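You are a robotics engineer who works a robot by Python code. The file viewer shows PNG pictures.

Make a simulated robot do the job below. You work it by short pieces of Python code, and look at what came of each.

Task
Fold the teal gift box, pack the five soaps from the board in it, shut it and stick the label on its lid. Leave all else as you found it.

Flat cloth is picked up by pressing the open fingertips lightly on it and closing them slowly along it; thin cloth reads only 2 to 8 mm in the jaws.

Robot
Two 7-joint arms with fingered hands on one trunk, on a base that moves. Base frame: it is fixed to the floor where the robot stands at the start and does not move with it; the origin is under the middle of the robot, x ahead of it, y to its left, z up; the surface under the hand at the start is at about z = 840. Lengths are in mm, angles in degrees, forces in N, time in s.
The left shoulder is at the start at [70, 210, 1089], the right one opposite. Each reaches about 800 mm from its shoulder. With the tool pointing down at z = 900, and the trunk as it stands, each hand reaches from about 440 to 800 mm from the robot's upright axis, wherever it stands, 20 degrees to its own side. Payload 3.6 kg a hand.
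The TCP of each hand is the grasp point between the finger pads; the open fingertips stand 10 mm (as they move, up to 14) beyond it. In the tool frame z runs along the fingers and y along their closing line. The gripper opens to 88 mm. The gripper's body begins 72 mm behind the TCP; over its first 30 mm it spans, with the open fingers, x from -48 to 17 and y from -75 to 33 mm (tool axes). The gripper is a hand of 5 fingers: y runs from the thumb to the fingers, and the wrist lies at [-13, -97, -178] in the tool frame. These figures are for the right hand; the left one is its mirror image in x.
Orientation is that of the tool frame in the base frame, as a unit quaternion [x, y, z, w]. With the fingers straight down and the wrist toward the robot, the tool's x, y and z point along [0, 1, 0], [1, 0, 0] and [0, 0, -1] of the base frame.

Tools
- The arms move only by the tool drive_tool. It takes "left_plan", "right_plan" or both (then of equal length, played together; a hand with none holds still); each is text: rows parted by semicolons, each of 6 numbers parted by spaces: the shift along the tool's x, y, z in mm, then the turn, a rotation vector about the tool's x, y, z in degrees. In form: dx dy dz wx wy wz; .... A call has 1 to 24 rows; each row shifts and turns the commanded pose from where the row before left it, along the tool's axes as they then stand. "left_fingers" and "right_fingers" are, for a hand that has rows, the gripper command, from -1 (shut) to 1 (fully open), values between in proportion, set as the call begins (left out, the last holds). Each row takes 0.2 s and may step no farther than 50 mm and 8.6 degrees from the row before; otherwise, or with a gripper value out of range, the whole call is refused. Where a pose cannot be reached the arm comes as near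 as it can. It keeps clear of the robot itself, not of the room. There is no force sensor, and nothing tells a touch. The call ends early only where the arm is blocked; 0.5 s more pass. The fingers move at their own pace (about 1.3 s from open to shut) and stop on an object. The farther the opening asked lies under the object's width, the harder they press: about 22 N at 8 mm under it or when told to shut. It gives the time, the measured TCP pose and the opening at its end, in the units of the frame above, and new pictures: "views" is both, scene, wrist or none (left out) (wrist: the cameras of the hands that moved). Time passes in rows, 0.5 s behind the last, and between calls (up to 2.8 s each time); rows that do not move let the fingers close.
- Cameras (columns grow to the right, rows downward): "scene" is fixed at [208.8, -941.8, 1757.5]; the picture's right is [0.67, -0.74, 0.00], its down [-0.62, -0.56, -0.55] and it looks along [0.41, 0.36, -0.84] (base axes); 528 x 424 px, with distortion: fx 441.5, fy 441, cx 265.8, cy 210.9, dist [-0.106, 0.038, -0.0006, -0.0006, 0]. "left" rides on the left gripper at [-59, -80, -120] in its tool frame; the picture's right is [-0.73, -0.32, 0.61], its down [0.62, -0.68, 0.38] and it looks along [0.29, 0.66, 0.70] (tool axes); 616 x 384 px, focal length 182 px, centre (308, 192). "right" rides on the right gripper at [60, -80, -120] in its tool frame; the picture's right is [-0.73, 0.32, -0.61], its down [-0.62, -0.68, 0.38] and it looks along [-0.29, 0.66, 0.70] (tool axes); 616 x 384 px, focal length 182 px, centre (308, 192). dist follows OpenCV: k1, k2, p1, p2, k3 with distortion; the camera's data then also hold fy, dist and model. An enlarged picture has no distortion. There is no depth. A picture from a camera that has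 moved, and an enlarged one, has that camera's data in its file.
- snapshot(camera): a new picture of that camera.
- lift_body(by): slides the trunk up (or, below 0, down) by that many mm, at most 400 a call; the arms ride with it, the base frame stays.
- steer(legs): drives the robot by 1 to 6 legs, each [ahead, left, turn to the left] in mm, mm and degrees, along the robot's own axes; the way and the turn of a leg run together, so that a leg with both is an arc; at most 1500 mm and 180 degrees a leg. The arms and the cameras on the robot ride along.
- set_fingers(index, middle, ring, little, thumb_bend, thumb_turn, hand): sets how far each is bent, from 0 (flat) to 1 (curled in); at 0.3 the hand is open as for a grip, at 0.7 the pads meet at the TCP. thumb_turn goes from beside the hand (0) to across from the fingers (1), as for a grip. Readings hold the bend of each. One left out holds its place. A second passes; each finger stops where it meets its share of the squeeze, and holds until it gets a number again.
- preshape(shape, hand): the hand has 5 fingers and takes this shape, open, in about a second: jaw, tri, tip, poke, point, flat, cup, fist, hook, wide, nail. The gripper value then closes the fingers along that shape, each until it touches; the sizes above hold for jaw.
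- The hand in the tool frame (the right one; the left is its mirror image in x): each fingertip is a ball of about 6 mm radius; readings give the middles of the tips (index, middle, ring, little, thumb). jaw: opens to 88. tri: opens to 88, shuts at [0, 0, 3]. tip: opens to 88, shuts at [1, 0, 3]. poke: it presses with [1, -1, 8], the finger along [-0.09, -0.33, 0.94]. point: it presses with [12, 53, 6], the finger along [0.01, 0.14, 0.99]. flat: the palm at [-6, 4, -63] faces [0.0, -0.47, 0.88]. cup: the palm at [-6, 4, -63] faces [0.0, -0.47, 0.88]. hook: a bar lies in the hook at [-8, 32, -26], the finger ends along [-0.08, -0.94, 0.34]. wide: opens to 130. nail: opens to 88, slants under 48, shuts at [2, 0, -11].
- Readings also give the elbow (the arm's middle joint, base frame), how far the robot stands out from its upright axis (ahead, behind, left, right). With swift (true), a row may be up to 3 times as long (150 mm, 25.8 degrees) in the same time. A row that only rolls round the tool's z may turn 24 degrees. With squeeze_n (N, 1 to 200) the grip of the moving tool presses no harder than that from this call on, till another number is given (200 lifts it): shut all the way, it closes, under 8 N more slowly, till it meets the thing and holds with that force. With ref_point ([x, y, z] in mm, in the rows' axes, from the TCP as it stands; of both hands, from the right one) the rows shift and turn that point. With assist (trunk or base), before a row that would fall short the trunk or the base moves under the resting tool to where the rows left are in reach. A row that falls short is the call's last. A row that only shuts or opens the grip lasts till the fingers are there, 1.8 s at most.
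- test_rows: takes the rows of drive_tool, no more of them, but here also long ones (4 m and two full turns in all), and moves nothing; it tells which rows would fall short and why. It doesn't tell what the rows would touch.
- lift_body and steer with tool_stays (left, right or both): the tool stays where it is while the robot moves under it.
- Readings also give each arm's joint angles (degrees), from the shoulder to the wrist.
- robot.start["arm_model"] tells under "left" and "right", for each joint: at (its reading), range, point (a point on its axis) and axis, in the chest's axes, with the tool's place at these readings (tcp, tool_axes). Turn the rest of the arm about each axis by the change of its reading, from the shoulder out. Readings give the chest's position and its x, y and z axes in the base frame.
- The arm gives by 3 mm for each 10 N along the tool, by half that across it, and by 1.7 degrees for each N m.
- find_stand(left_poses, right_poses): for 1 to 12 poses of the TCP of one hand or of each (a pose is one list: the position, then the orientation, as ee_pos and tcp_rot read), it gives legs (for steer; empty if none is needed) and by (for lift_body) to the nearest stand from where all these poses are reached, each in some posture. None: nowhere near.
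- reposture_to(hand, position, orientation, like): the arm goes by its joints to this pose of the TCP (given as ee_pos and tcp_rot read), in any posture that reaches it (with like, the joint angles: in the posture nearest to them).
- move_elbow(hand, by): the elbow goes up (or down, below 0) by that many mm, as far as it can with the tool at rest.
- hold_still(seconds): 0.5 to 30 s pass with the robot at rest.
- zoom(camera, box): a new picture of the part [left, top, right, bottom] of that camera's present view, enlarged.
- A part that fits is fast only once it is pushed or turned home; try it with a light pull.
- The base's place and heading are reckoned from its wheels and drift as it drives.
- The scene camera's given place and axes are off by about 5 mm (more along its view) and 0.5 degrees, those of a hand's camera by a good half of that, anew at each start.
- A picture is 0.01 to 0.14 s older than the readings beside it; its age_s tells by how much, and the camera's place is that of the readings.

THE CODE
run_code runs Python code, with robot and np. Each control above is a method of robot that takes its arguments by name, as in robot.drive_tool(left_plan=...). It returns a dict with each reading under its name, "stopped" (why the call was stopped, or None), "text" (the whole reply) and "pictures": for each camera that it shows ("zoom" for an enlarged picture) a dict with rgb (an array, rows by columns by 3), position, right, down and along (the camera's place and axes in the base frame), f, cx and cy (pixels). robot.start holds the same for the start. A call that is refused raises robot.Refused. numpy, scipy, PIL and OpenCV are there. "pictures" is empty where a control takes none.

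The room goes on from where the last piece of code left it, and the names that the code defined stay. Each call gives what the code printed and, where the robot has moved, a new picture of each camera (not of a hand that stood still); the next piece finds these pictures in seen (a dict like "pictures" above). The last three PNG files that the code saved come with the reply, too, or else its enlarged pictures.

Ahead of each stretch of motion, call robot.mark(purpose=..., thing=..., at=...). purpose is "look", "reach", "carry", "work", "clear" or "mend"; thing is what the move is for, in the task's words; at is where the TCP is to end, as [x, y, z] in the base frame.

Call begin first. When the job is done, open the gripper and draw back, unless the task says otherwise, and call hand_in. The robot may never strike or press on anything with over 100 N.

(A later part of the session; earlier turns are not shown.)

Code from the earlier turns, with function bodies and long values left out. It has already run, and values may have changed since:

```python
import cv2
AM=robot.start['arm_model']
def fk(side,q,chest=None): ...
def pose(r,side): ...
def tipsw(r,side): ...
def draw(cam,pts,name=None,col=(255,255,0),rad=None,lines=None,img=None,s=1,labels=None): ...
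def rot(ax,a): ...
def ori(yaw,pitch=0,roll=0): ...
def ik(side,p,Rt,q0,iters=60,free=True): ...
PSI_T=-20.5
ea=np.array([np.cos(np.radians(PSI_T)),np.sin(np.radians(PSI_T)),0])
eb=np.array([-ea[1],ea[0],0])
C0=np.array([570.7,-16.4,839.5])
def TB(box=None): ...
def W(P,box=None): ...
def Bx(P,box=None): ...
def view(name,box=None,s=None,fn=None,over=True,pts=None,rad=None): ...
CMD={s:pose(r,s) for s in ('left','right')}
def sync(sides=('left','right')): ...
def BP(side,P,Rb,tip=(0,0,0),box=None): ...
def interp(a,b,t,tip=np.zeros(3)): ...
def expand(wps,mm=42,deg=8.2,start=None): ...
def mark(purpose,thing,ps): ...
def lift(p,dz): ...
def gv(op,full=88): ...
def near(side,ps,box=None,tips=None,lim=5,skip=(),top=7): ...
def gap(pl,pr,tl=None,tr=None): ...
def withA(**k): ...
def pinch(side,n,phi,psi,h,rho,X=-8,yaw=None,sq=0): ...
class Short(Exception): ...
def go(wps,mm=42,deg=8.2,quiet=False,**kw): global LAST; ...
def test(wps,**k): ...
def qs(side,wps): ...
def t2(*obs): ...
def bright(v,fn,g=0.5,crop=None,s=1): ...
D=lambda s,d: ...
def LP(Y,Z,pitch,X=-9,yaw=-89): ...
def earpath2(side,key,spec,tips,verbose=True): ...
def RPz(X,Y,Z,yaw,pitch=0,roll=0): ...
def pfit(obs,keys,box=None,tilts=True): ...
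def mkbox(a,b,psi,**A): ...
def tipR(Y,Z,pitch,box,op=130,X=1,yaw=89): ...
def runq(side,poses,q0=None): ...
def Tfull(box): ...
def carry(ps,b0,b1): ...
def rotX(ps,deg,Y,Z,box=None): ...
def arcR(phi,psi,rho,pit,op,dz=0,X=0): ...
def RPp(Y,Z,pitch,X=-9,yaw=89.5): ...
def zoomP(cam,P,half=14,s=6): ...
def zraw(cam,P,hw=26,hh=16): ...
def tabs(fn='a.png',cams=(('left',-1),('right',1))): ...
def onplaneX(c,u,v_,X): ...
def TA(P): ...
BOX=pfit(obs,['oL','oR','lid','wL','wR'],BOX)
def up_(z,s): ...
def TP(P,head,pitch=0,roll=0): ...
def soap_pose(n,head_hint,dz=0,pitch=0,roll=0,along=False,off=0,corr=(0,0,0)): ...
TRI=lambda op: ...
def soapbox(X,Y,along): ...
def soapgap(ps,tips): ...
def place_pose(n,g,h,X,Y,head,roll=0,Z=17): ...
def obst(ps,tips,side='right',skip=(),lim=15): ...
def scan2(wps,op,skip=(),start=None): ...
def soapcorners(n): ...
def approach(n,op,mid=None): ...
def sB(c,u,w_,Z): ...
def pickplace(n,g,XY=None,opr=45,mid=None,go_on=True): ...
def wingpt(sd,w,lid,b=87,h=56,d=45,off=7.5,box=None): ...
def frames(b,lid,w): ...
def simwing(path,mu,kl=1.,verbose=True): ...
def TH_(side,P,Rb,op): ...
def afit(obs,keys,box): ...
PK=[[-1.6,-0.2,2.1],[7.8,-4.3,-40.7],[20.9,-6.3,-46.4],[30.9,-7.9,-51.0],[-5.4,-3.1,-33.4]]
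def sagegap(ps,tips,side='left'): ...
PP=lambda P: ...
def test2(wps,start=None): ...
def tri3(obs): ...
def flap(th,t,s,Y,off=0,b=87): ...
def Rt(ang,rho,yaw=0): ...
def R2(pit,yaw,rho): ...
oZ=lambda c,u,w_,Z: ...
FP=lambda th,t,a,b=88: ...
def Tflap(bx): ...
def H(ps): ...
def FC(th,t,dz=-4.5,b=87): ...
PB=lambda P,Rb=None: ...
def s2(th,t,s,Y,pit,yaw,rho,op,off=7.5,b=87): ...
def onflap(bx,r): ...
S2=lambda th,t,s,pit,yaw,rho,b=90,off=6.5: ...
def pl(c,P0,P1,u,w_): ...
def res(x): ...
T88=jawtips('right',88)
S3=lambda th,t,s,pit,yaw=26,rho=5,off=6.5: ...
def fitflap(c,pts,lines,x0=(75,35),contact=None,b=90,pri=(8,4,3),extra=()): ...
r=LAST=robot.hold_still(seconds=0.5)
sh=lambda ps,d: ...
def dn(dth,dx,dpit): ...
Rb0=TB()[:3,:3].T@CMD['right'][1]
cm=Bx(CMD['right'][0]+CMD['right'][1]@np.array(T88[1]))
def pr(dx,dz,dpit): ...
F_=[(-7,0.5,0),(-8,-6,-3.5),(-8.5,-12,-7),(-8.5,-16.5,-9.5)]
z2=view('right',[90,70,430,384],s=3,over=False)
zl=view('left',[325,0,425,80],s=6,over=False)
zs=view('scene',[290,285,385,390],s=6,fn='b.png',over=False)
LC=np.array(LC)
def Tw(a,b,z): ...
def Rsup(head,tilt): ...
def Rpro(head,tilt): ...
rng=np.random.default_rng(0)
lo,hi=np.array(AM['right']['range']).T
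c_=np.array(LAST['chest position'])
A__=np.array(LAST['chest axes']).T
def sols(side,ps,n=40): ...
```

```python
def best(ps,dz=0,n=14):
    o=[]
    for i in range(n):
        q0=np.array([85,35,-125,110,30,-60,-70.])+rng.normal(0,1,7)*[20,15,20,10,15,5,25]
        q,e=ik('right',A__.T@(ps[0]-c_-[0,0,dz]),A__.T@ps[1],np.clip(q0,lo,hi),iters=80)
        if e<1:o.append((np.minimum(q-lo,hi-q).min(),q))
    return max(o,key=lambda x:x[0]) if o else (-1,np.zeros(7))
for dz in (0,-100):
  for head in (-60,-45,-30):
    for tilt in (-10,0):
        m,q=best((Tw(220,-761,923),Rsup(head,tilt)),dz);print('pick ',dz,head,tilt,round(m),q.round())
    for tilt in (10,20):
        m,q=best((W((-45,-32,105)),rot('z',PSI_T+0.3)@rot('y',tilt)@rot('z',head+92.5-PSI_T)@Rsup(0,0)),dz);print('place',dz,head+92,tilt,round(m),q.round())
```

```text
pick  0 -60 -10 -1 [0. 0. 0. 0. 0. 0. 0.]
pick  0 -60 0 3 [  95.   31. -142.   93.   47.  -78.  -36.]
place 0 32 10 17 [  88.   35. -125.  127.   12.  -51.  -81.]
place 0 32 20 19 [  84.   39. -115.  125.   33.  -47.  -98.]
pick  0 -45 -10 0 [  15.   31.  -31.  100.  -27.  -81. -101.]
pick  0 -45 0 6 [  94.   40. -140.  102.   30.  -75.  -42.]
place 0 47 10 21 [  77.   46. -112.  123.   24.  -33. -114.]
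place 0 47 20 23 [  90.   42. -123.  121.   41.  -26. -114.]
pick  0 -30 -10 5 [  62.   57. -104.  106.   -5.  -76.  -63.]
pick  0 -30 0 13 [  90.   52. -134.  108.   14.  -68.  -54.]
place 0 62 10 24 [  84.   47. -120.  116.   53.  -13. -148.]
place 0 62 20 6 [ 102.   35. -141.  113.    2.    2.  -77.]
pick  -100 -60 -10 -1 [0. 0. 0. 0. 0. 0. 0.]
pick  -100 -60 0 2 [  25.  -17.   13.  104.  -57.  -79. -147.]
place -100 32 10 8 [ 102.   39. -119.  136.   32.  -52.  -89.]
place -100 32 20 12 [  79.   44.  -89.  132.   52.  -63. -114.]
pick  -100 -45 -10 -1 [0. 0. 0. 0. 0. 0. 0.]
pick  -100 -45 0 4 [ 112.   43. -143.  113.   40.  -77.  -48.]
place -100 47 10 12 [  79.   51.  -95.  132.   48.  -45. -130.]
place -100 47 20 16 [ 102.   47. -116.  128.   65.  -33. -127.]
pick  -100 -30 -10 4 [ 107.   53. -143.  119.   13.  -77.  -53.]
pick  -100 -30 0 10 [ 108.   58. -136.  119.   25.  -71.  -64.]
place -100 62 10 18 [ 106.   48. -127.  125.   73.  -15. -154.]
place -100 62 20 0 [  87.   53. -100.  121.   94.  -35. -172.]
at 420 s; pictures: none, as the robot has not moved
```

```python
Rpick=Rsup(-45,3);pick=(Tw(226,-762,923.2)-Rpick@np.array([0,0,0.]),Rpick)
prepick=(pick[0]-Rpick[:,2]*42,Rpick)
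up=lift(CMD['right'],45)
Qu,_=runq('right',[up]);m,qt=best(prepick);print(Qu,qt.round(),m)
def fkw(side,q):
    p,Rr_,_,_=fk(side,q);return (c_+A__@p,A__@Rr_)
mids=[]
for f_ in (0.2,0.4,0.6,0.8):
    p,Rm=fkw('right',Qu[0]*(1-f_)+qt*f_);mids.append((p,Rm));print(f_,TA(p).round(),'z',(rot('z',-PSI_T)@Rm[:,2]).round(2),'y',(rot('z',-PSI_T)@Rm[:,1]).round(2))
print(TA(up[0]),TA(prepick[0]))
for tp,ps in [(TRI(36),pick),(TRI(36),prepick),(TRI(88),prepick),(TRI(0),pick)]: print(obst(ps,tp,lim=15),near('right',ps,withA(lid=90,t=90),tp,lim=20))
```

```text
[[ 103.   20. -124.  113.   48.  -48.   96.]] [  97.   37. -143.  108.   35.  -77.  -38.] 4.005232401917397
0.2 [ 168. -461.  934.] z [ 0.09 -0.3  -0.95] y [ 0.81  0.57 -0.11]
0.4 [ 185. -538.  921.] z [ 0.25 -0.6  -0.76] y [ 0.65  0.69 -0.33]
0.6 [ 195. -611.  917.] z [ 0.41 -0.77 -0.49] y [ 0.44  0.64 -0.63]
0.8 [ 199. -676.  921.] z [ 0.56 -0.8  -0.23] y [ 0.21  0.4  -0.89]
[ 145.2 -381.5  963.1] [ 196.3 -732.3  925.4]
{'disp': (0, 'indextip'), 'label': (12, 'ring1')} 
{} 
{'board': (13, 'middle2')} 
{'disp': (-1, 'indextip'), 'label': (-3, 'middletip')}
at 420 s; pictures: none, as the robot has not moved
```

```python
BOX['A'].update(lid=90,t=90,b=90)
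hover=PB((92,20,128),ori(-52,0,-20))
mark('clear','lid of the teal gift box',up)
r=go([dict(right=lift(CMD['right'],14),left=D('left',(5,2,10))),dict(right=up,left=hover)])
LAST=robot.preshape(shape='tri',hand='right')
z2=view('right',[90,100,430,384],s=3,over=False);bright(z2,'a.png',0.6)
vl=view('left',[280,40,616,384],s=3,over=False);bright(vl,'b.png',0.7)
vs=view('scene',[165,135,280,255],s=6,fn='c.png',over=False)
```

```text
left t 421.7 tcpB [ 97.3  23.1 129.2] ypr [-52.1   0.2 -20.3] err [ 3.4  1.9 -0.2] 0.4deg open 0.1 
  q [86.7, 23.8, -105.8, 63.8, 129.9, -43.2, -24.7] elbowB [-142.  301.  376.] bend [0.71, 0.93, 0.95, 0.96, 1.0, 1.0] 
  tips [[-2.5, -0.6, 2.4], [8.3, -2.8, -39.0], [21.4, -6.0, -45.4], [31.4, -7.1, -52.1], [-4.8, -3.0, -33.7]] 
  tipsB [[94.4, 21.6, 127.8], [112.3, 38.5, 162.9], [121.8, 50.0, 164.3], [130.3, 58.1, 167.1], [101.1, 30.0, 162.5]]
right t 421.7 tcpB [-37.4  10.6 123.2] ypr [21.1 -1.4  4.7] err [-3.  -1.7 -0.1] 0.4deg open 82.7 
  q [103.6, 19.8, -123.2, 114.4, 47.3, -49.6, 96.9] elbowB [-147. -295.  453.] bend [0.31, 0.3, 0.3, 0.31, 0.34, 0.97] 
  tips [[4.2, 49.5, 2.7], [-9.3, 49.9, 2.7], [-22.5, 50.2, 0.5], [-36.0, 46.8, -16.0], [0.1, -50.1, 1.1]] 
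  tipsB [[7.1, 32.6, 119.6], [12.3, 20.2, 118.5], [17.4, 7.9, 119.6], [20.0, -7.0, 135.0], [-84.2, -7.3, 123.4]]
at 423 s; pictures: scene, right, left, a.png, b.png, c.png
```

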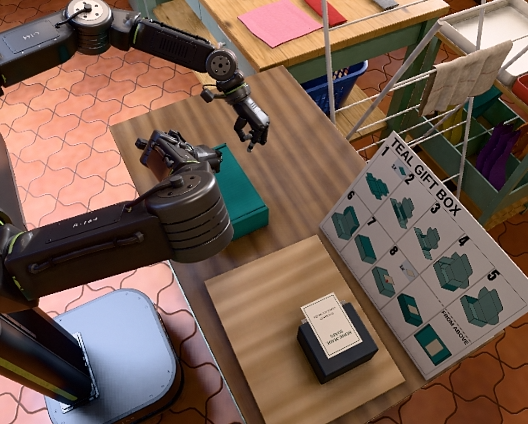

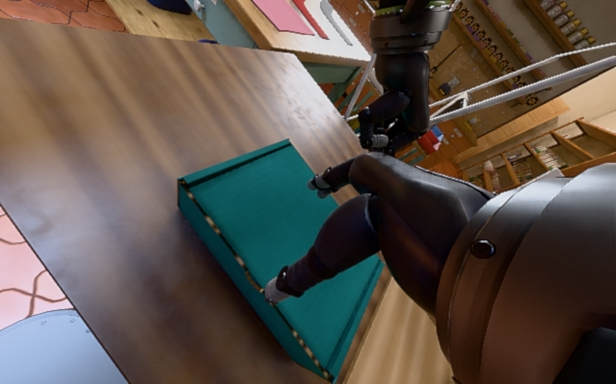

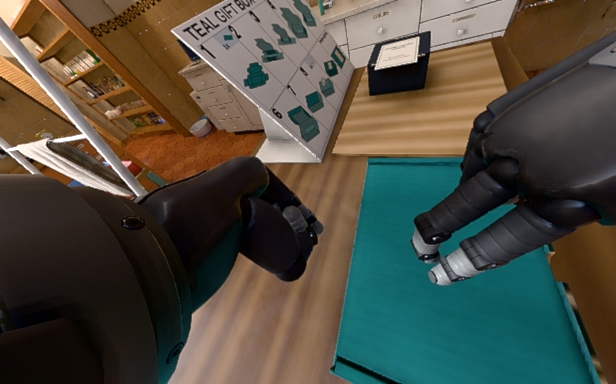

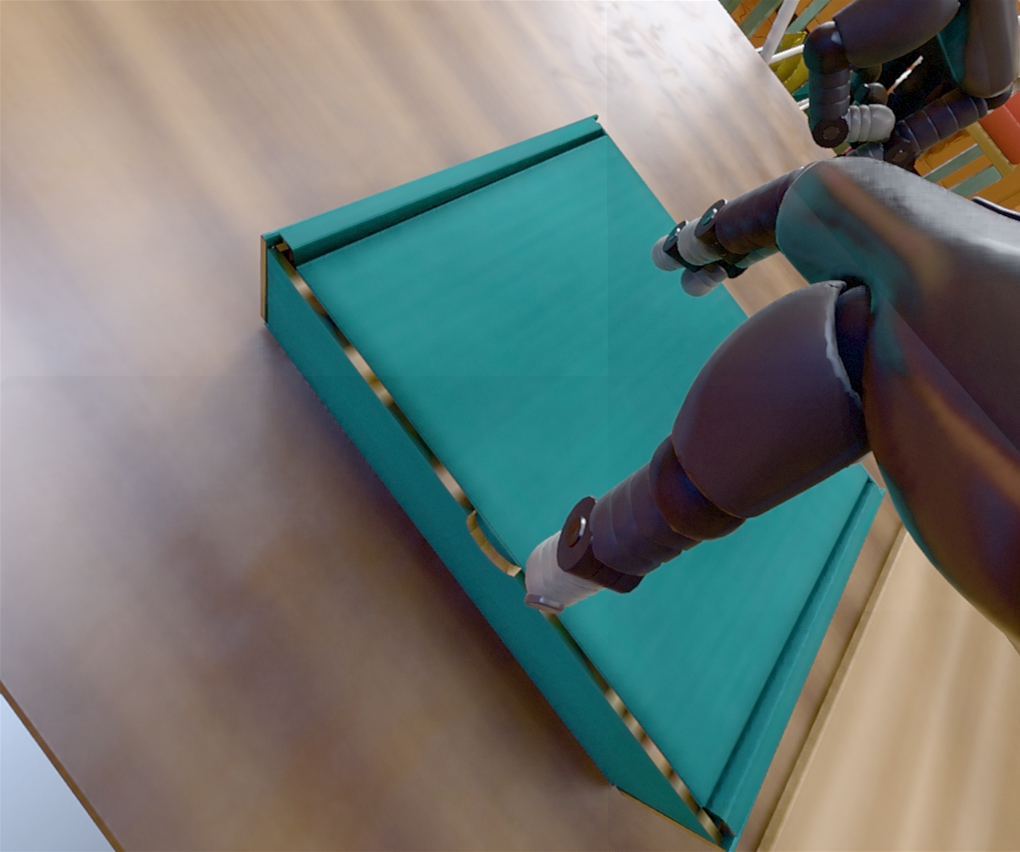

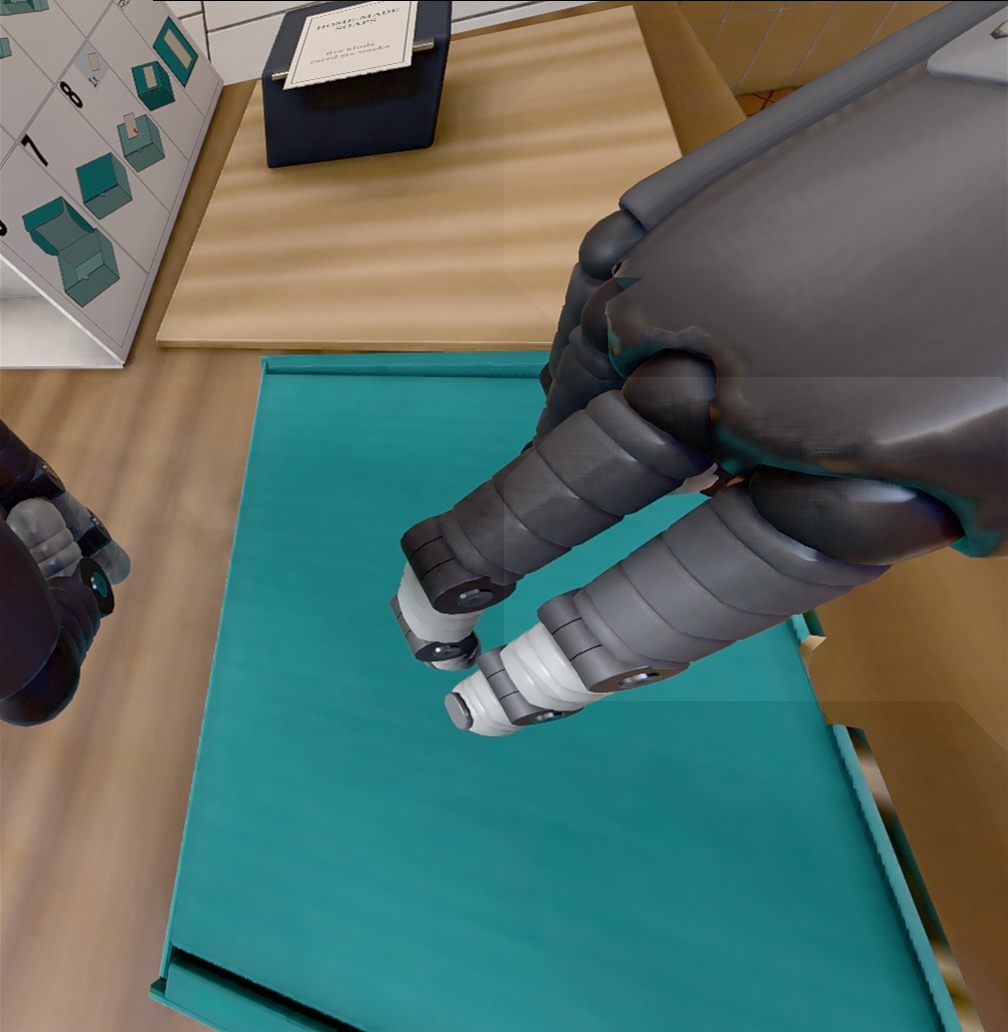

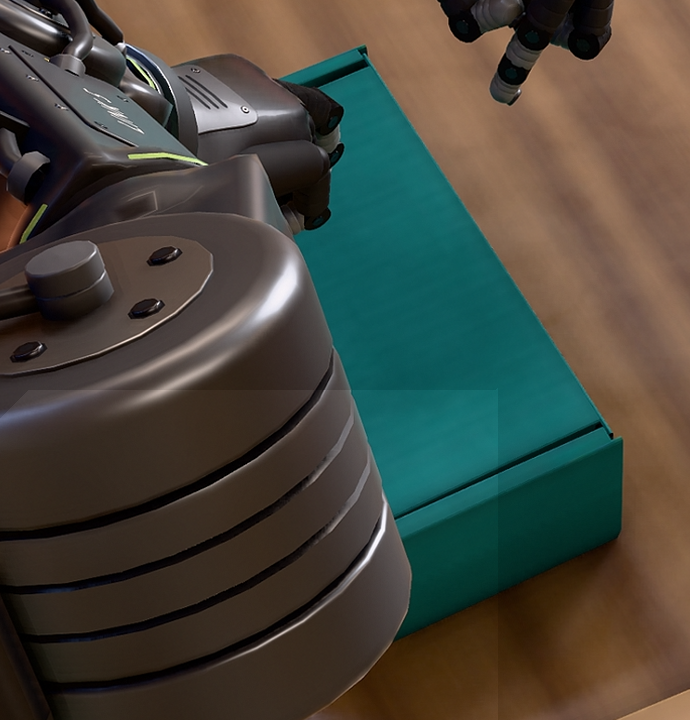

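```python
sync(['right'])
wl=[dict(right=(Tw(*P),m[1])) for P,m in zip([(155,-460,968),(170,-540,965),(180,-612,952),(186,-676,936)],mids)]+[dict(right=prepick)]
for i,ps in enumerate(expand(wl)['right']):
    a=near('right',ps,None,TRI(60),lim=15);o=obst(ps,TRI(60),lim=15);g_=gap(CMD['left'],ps,PK,TRI(60))
    if a or o or g_[0]<25: print(i+1,a,o,g_)
Q,e=runq('right',[w['right'] for w in wl]+[pick]);print(Q,e)
if test(wl+[dict(right=pick)]):
    mark('reach','label',pick);r=go(wl,right_fingers=gv(34))
    z1=view('right',[200,100,420,320],s=4.5,over=False);bright(z1,'a.png',0.9)
    draw(z1,np.vstack([LC,tipsw(r,'right')[[0,1,4]]]),'b.png',rad=1)
    vs=view('scene',[165,135,280,255],s=6,fn='c.png',over=False)
```

```text
[[ 114.   20. -134.  117.   50.  -50.   76.]
 [ 120.   17. -146.  118.   49.  -49.   56.]
 [ 114.   23. -147.  117.   46.  -59.   26.]
 [ 106.   29. -147.  114.   40.  -69.   -4.]
 [ 100.   34. -147.  108.   37.  -75.  -34.]
 [ 100.   36. -147.  101.   36.  -68.  -39.]] 0.06846901594235533
right 21 rows: every row is in reach
right t 427.3 tcpB [  16.5 -337.7   83. ] ypr [134.7 -86.6   0.2] err [ 1.4  1.1 -2.6] 0.4deg open 34.8 
  q [101.5, 33.6, -147.5, 109.3, 37.7, -74.6, -34.4] elbowB [-171. -373.  423.] bend [0.54, 0.55, 0.95, 0.96, 0.53, 1.0] 
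  tips [[7.2, 23.0, 3.6], [-6.9, 23.0, 3.3], [-21.2, -6.1, -45.3], [-30.4, -6.9, -51.8], [0.0, -24.3, 2.1]] 
  tipsB [[12.9, -344.4, 59.9], [22.7, -334.3, 59.8], [0.1, -290.9, 91.7], [2.1, -279.8, 92.8], [19.0, -340.2, 107.1]]
at 427 s; pictures: scene, right, a.png, b.png, c.png
```

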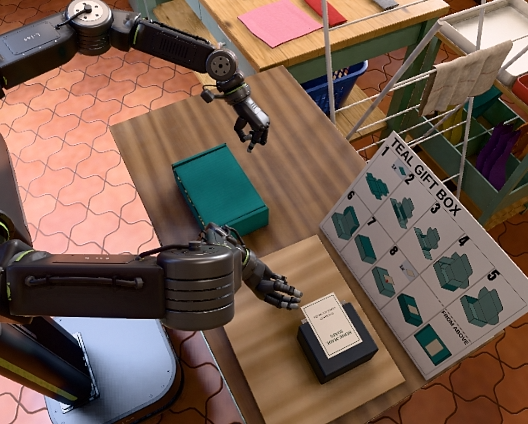

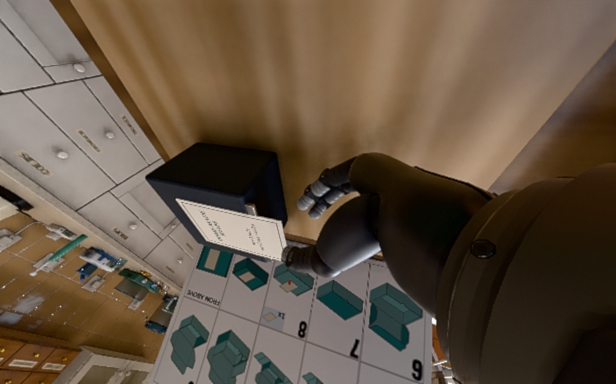

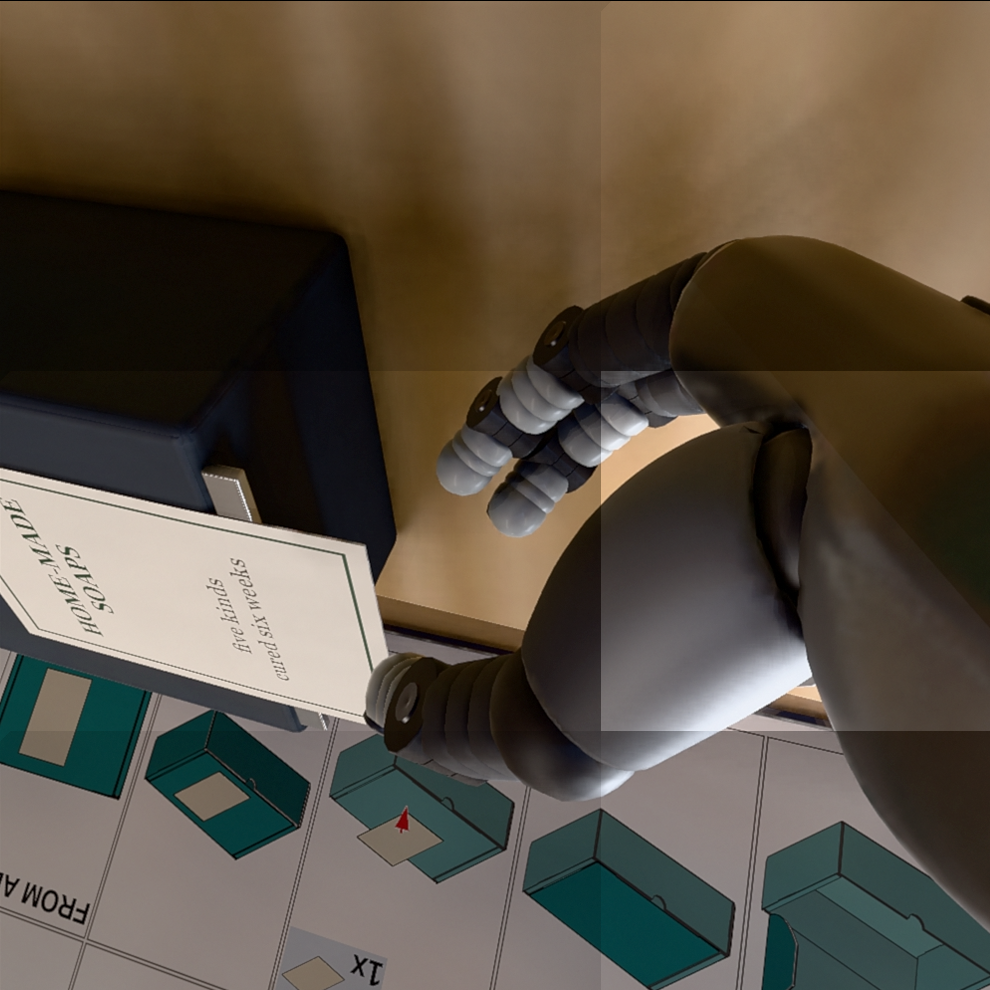

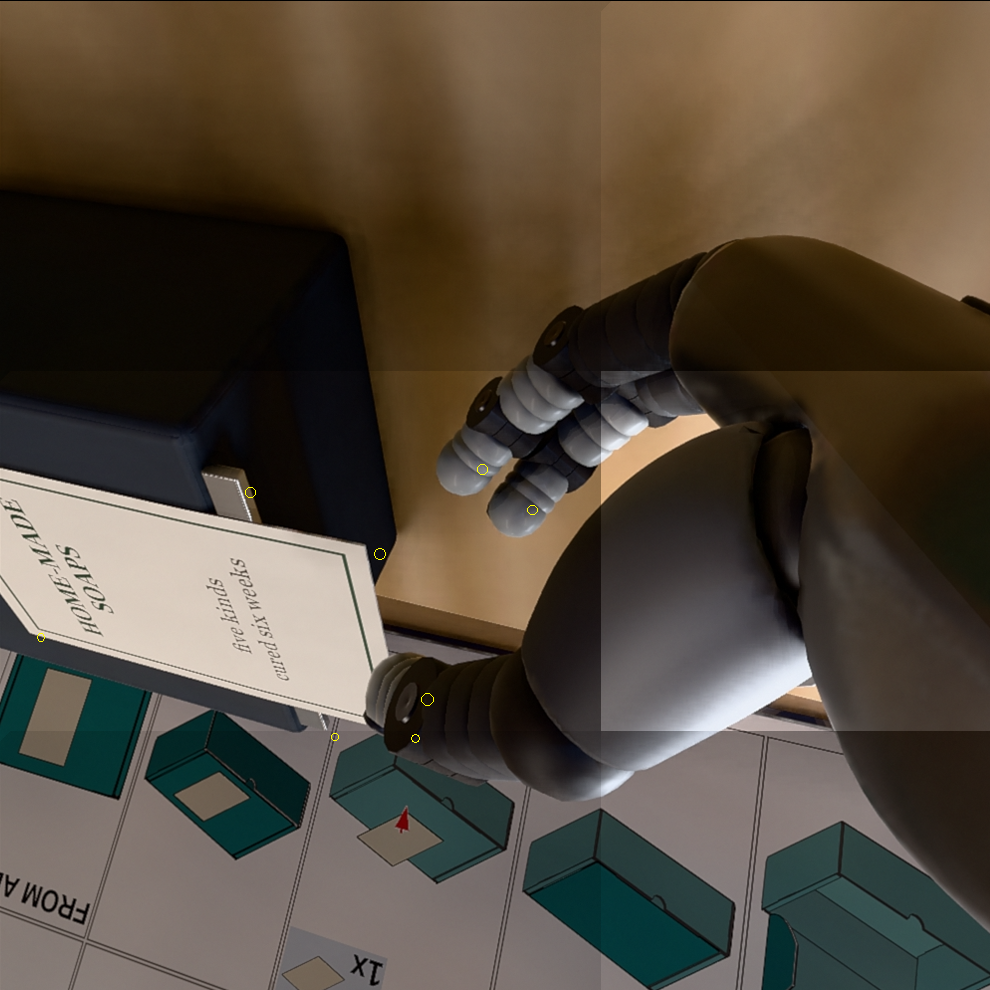

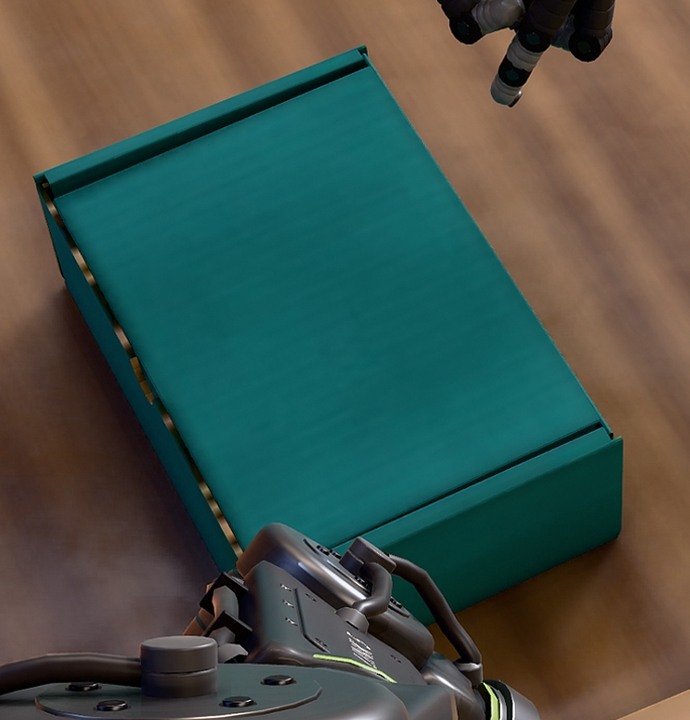

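```python
sync(['right']);pick=(Tw(226,-762,922.5),Rpick)
mark('reach','label',pick)
r=go([dict(right=pick,mm=22),dict(right=pick)],quiet=True);e=pose(r,'right')[0]-pick[0];print('err',e.round(1),TA(tipsw(r,'right')[0]),TA(tipsw(r,'right')[1]),TA(tipsw(r,'right')[4]))
z1=view('right',[170,130,390,320],s=4.5,over=False);bright(z1,'a.png',0.9)
if np.abs(e).max()<3.5:
    r=go([dict(right=pick,n=1)],right_fingers=-1,squeeze_n=18)
    z1=view('right',[170,130,390,320],s=4.5,over=False);bright(z1,'b.png',0.9)
    zs=view('scene',[280,270,385,390],s=6,fn='c.png',over=False)
```

```text
err [ 0.3 -2.6  0.4] [ 223.9 -771.   899.7] [ 233.6 -760.8  899.8] [ 229.5 -766.9  947.1]
right t 430.9 tcpB [  45.5 -371.1   83.2] ypr [135.1 -86.9  -0.4] err [ 0.9 -2.6  0.5] 0.6deg open 0.1 
  q [99.3, 39.7, -143.1, 103.1, 34.8, -70.6, -43.0] elbowB [-190. -400.  411.] bend [0.7, 0.71, 0.97, 0.98, 0.7, 1.0] 
  tips [[6.1, 0.9, 3.2], [-6.2, 1.5, 3.2], [-20.6, -6.3, -49.3], [-30.1, -7.3, -53.8], [0.1, -5.9, 1.8]] 
  tipsB [[43.5, -377.7, 82.1], [52.1, -368.9, 81.6], [25.4, -322.1, 92.3], [28.9, -312.2, 93.6], [46.9, -372.7, 89.0]]
at 431 s; pictures: scene, right, a.png, b.png, c.png
```

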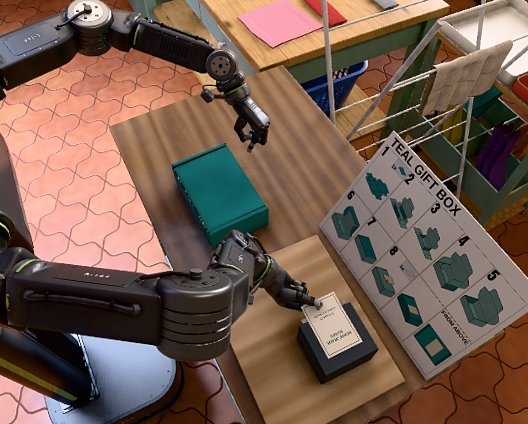

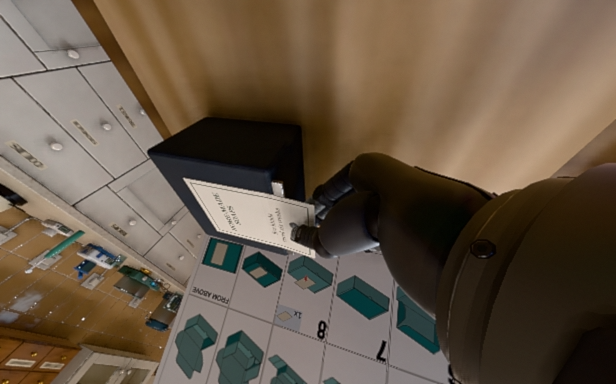

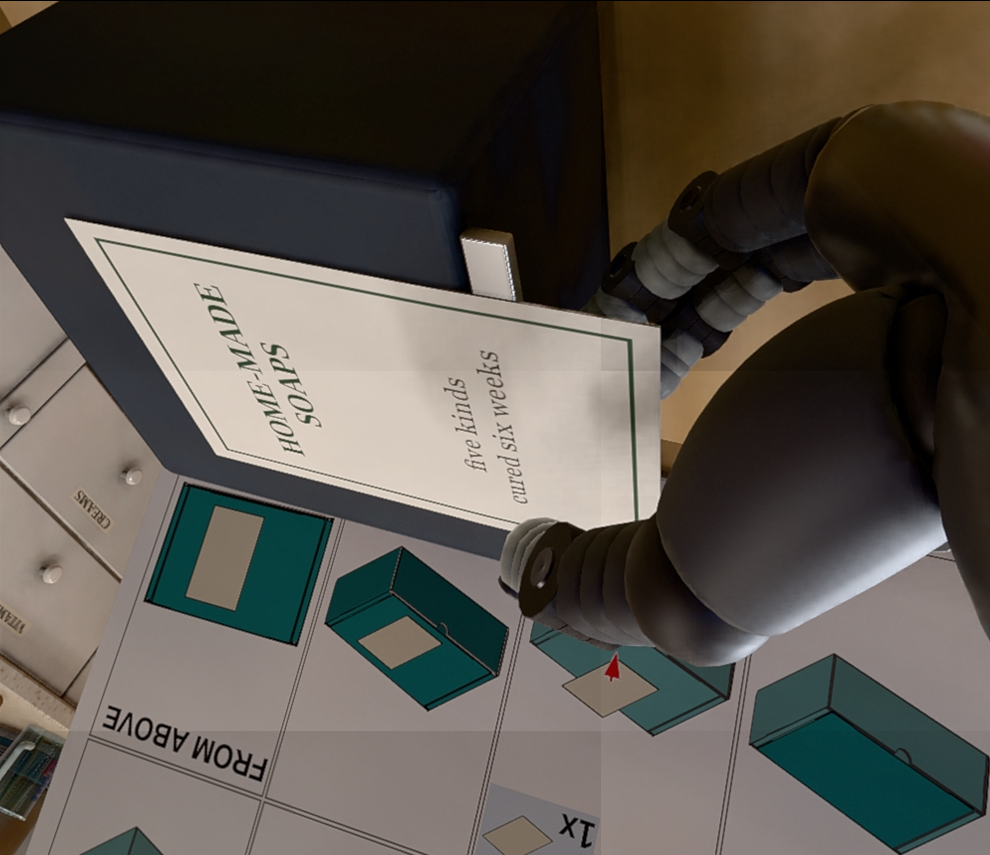

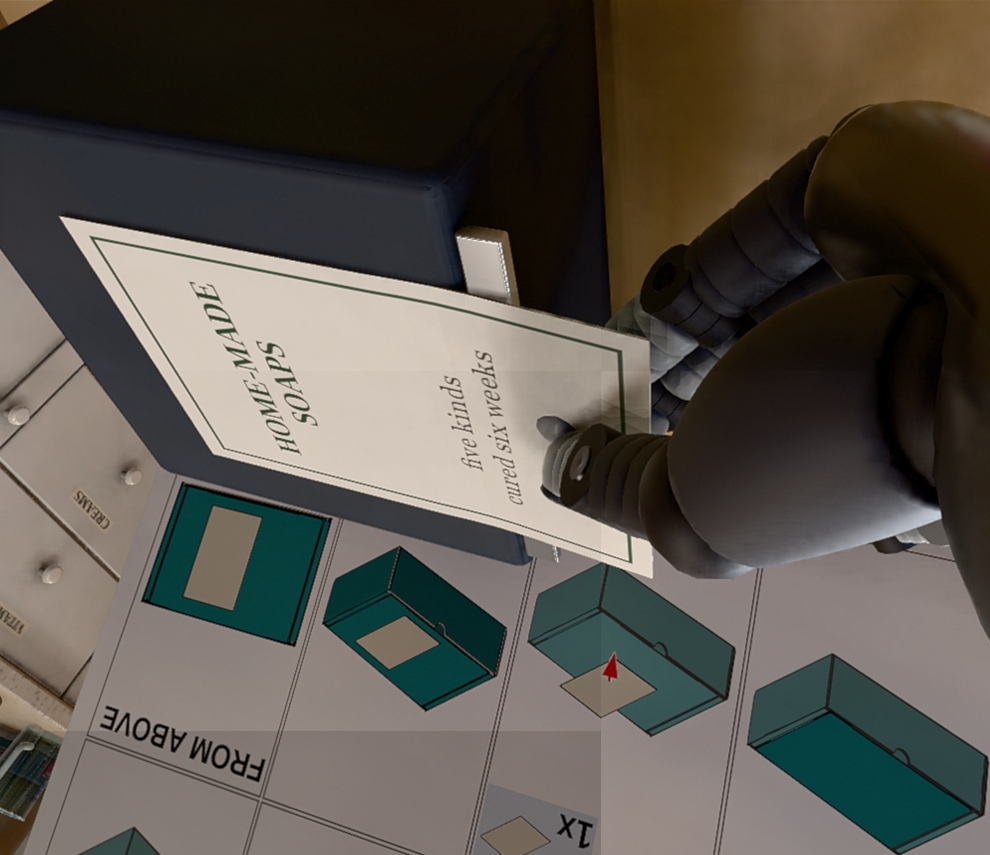

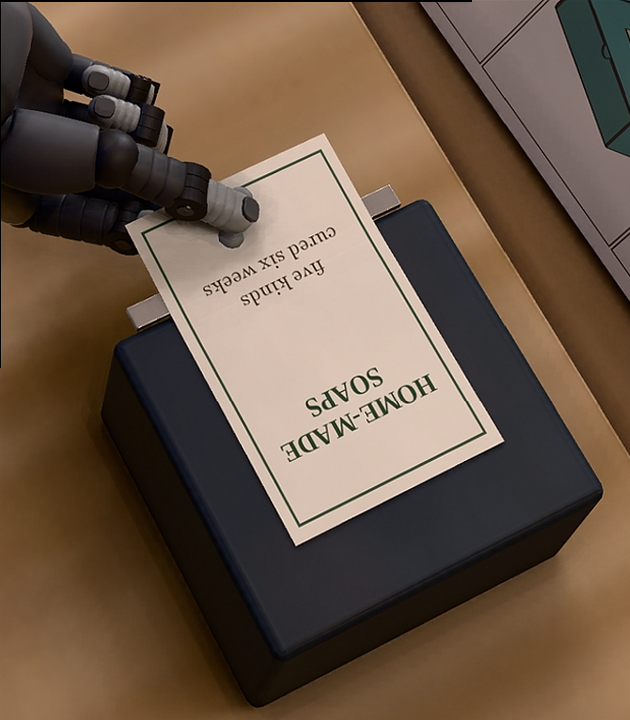

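```python
DT=lambda s,d:(CMD[s][0]+d[0]*ea+d[1]*eb+np.array([0,0,d[2]]),CMD[s][1])
w=[dict(right=DT('right',d)) for d in [(0,0,6),(0,-1,13),(0,-2.5,21),(0,-4,30)]]
mark('carry','label',w[-1]['right'])
r=go(w)
z1=view('right',[130,110,390,320],s=4,over=False);bright(z1,'b.png',0.9)
zs=view('scene',[280,260,385,390],s=6,fn='c.png',over=False)
zl=view('left',[350,10,450,105],s=6,over=False);bright(zl,'a.png',0.8)
```

```text
right t 432.3 tcpB [  45.2 -374.1  112.9] ypr [134.8 -86.9  -0.4] err [ 0.6 -1.5  0.2] 0.4deg open 0.1 
  q [98.9, 45.4, -136.4, 106.2, 34.0, -74.5, -49.6] elbowB [-209. -417.  411.] bend [0.7, 0.71, 1.0, 1.0, 0.7, 1.0] 
  tips [[4.9, 2.2, 2.5], [-8.2, -0.4, 3.0], [-21.5, -4.5, -54.6], [-30.5, -5.0, -58.7], [0.1, -5.9, 1.8]] 
  tipsB [[43.5, -379.2, 110.5], [53.2, -370.5, 113.2], [22.2, -320.5, 120.5], [25.7, -311.3, 121.2], [46.6, -375.7, 118.7]]
at 432 s; pictures: scene, right, b.png, c.png, a.png
```

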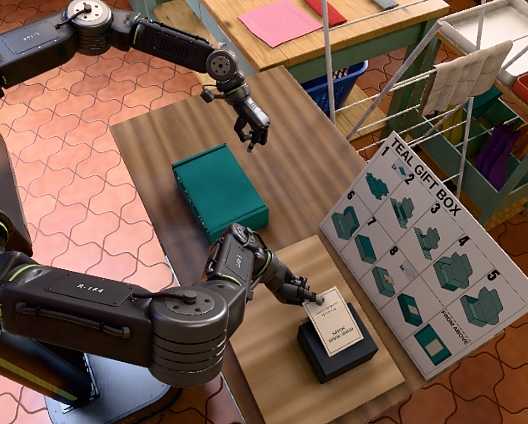

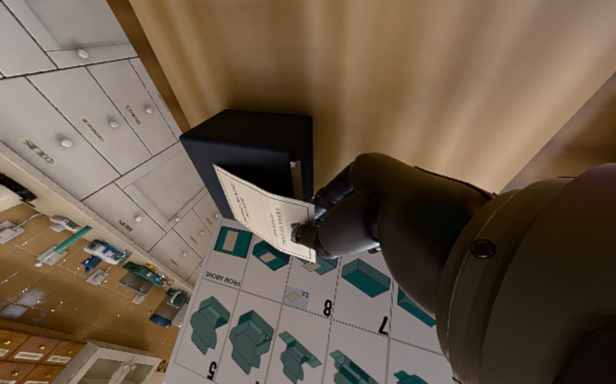

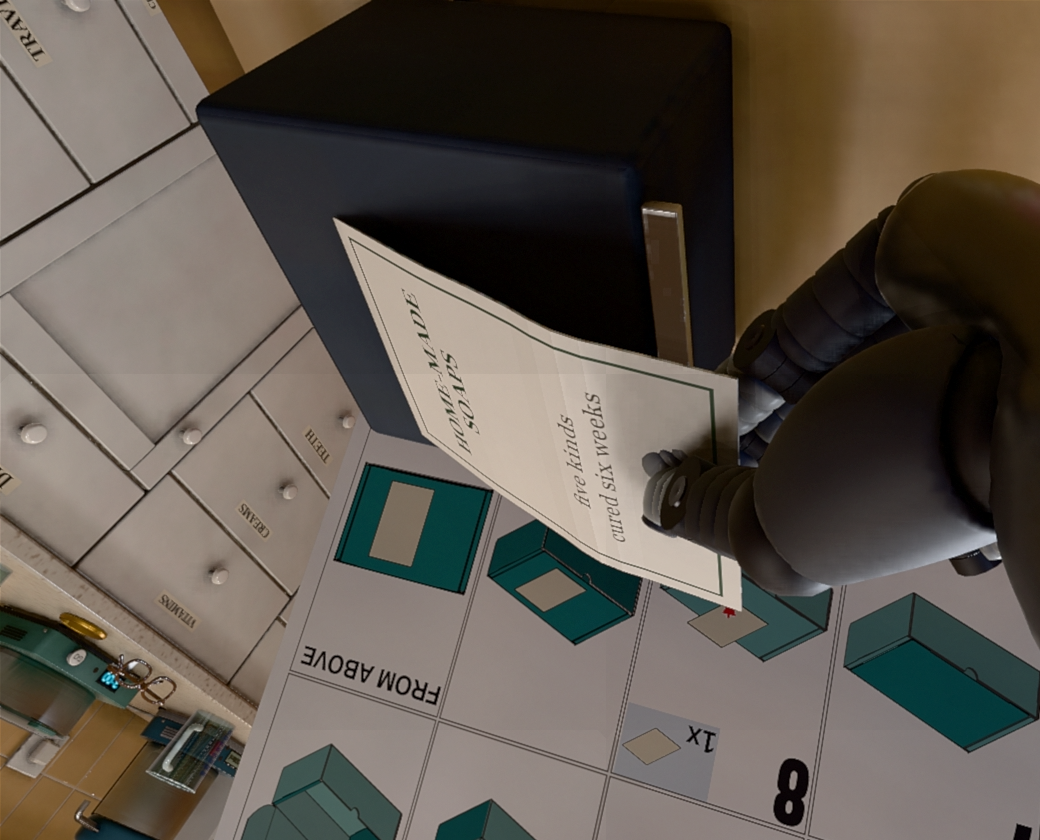

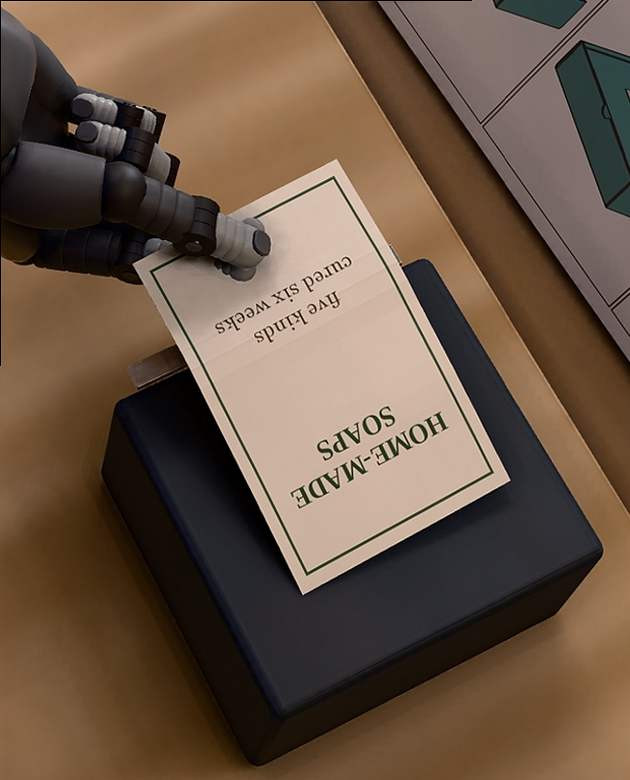

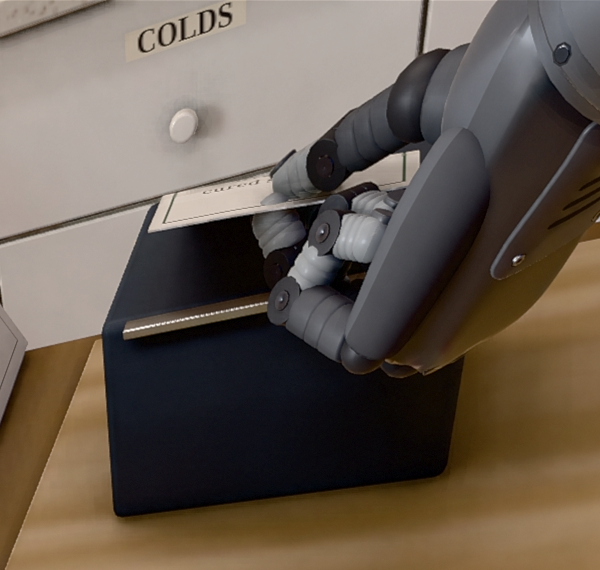

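```python
def triW(obs):
    P,e=tri3(obs);return W(P),e
for a,b in [((738,379),(133,265)),((741,609),(338,159)),((422,437),(509,481)),((333,219),(303,594)),((550,329),(196,372))]:
    P,e=triW([(z1,a[0]+12,a[1]+5,0),(zs,*b,1)]);print(TA(P),e)
zf=view('right',[205,220,260,265],s=6,over=False);bright(zf,'a.png',0.8)
```

```text
[ 194.9 -755.3  953.7] 0.7
[ 271.  -756.3  958.5] 0.1
[ 269.9 -863.7  930.7] 0.8
[ 194.5 -862.6  925.2] 0.3
[ 195.2 -793.6  949.3] 0.9
at 432 s; pictures: a.png
```

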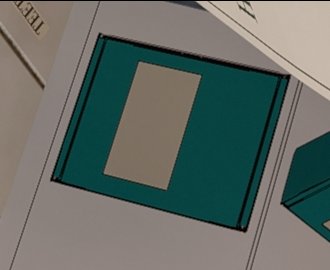

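```python
Hh=cv2.getPerspectiveTransform(np.float32([(100,33),(290,75),(243,231),(51,180)]),np.float32([(-75,-113),(-75,113),(75,113),(75,-113)]))
q=cv2.perspectiveTransform(np.float32([[(139,62),(201,75),(167,190),(104,174)]]),Hh)[0];print('label on sheet',q.round(1),q.mean(0).round(1))
vs=view('scene',[165,135,280,255],s=6,fn='c.png',over=False)
print([sB(vs,u,w_,73).round(1).tolist() for u,w_ in [(53,199),(369,63),(604,425)]],[sB(vs,u,w_,74).round(1).tolist() for u,w_ in [(35,177),(366,47),(622,438)]])
meas=pose(r,'right');LAB=np.array([Tw(194.9,-755.3,953.7),Tw(271,-756.3,958.5),Tw(269.9,-863.7,930.7),Tw(194.5,-862.6,925.2)]);LABt=(LAB-meas[0])@meas[1]
def placepose(tilt,roll,yaw,P,Lt):
    Rw=TB()[:3,:3]@rot('z',yaw)@rot('y',tilt)@rot('x',roll)@TB()[:3,:3].T@rot('z',BOX['psi']-PSI_T+90.4)@meas[1]
    return (W(P)-Rw@((Lt[2]+Lt[3])/2),Rw)
for tilt in (0,6,12):
    p=placepose(tilt,-4,0,(57,-19,73.5),LABt);print(tilt,Bx(p[0]).round(1),Bx(p[0]+LABt@p[1].T).round(1).tolist(),near('right',p,None,TRI(14),lim=20))
```

```text
label on sheet [[-55.5 -57.1]
 [-56.5  16.9]
 [ 56.5  19.3]
 [ 56.8 -55.5]] [  0.3 -19.1]
[[-72.9, 97.6, 73.0], [71.5, 102.8, 73.0], [72.1, -105.3, 73.0]] [[-75.3, 110.9, 74.0], [73.9, 110.6, 74.0], [75.1, -114.4, 74.0]]
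0 [-38.6 -23.5  98.6] [[-50.6, -55.2, 101.8], [-50.1, 21.1, 101.3], [57.3, 18.8, 73.6], [56.7, -56.8, 73.4]] index1/lid -8, index2/lid -7, indextip/lid -7, middle1/f -7, middle1/t -7, middle1/lid -5, middle2/lid -5
6 [-35.4 -23.5 108.5] [[-47.0, -55.2, 112.9], [-46.6, 21.1, 112.4], [57.3, 18.8, 73.6], [56.7, -56.8, 73.4]] middle1/lid -8, middle2/lid -8, index1/lid -1, middle1/t -1, middletip/lid -1, index2/lid -1, middle2/t -1
12 [-31.3 -23.5 117.9] [[-42.3, -55.2, 123.6], [-42.0, 21.1, 123.0], [57.3, 18.8, 73.6], [56.7, -56.8, 73.4]] middle1/lid 4, middle2/lid 4, middle1/t 7, middle2/t 8, middle1/f 9, middle2/f 10, middletip/lid 10
at 432 s; pictures: c.png
```

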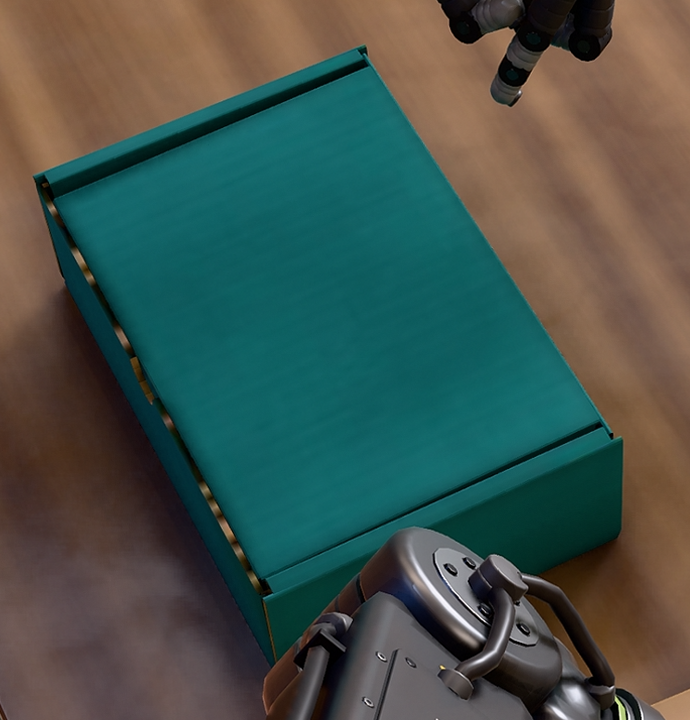

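```python
hov=placepose(11,-4,0,(55,-20,92),LABt);st=CMD['right']
def mixR(f): return interp(st,hov,f)[1]
wc=[dict(right=(Tw(222,-757,975),st[1]),mm=18),dict(right=(Tw(200,-705,990),mixR(0.2)),mm=30),dict(right=(Tw(170,-590,992),mixR(0.58)),mm=32),dict(right=(Tw(152,-470,985),mixR(0.9)),mm=30),dict(right=hov,mm=22)]
for i,ps in enumerate(expand(wc)['right']):
    a=near('right',ps,None,TRI(0),lim=12);o=obst(ps,TRI(0),skip=('label',),lim=10);g_=gap(CMD['left'],ps,PK,TRI(0));L_=np.array([TA(x) for x in ps[0]+LABt@ps[1].T])
    print(i+1,a,o,g_[0],'amax %.0f zmin %.0f'%(L_[:,0].max(),L_[:,2].min()))
if test(wc):
    mark('carry','label',hov);r=go(wc)
    z1=view('right',[100,110,390,340],s=3.6,over=False);bright(z1,'b.png',0.9)
    zs=view('scene',[165,135,280,255],s=6,fn='c.png',over=False)
    zl=view('left',[320,100,600,384],s=3.6,over=False);bright(zl,'a.png',0.8)
```

```text
1  {} 243 amax 268 zmin 937
2  {} 244 amax 266 zmin 948
3  {} 251 amax 267 zmin 953
4  {} 255 amax 269 zmin 958
5  {} 259 amax 270 zmin 962
6  {} 255 amax 272 zmin 961
7  {} 242 amax 274 zmin 961
8  {} 231 amax 273 zmin 960
9  {} 221 amax 272 zmin 959
10  {} 212 amax 269 zmin 957
11  {} 194 amax 267 zmin 954
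12  {} 178 amax 264 zmin 952
13  {} 163 amax 259 zmin 949
14  {} 150 amax 254 zmin 946
15  {} 138 amax 248 zmin 944
16  {} 129 amax 244 zmin 940
17  {} 119 amax 239 zmin 936
18  {} 112 amax 235 zmin 932
right 18 rows: every row is in reach
right t 436.5 tcpB [-35.9 -24.4 134.1] ypr [-134.7  -76.4   -5.3] err [-1.9  0.1 -0.8] 0.2deg open 0.1 
  q [98.3, 36.6, -126.6, 124.6, 33.5, -34.7, -103.9] elbowB [-181. -379.  423.] bend [0.71, 0.71, 1.0, 1.0, 0.7, 1.0] 
  tips [[4.9, 2.2, 2.5], [-7.9, 1.0, 3.2], [-20.6, -5.4, -55.2], [-31.2, -4.1, -59.4], [-1.2, -5.5, 1.5]] 
  tipsB [[-31.3, -26.3, 130.9], [-39.6, -16.7, 133.1], [-86.1, -48.4, 154.1], [-96.7, -44.1, 154.8], [-34.5, -21.9, 139.2]]
at 437 s; pictures: scene, right, b.png, c.png, a.png
```

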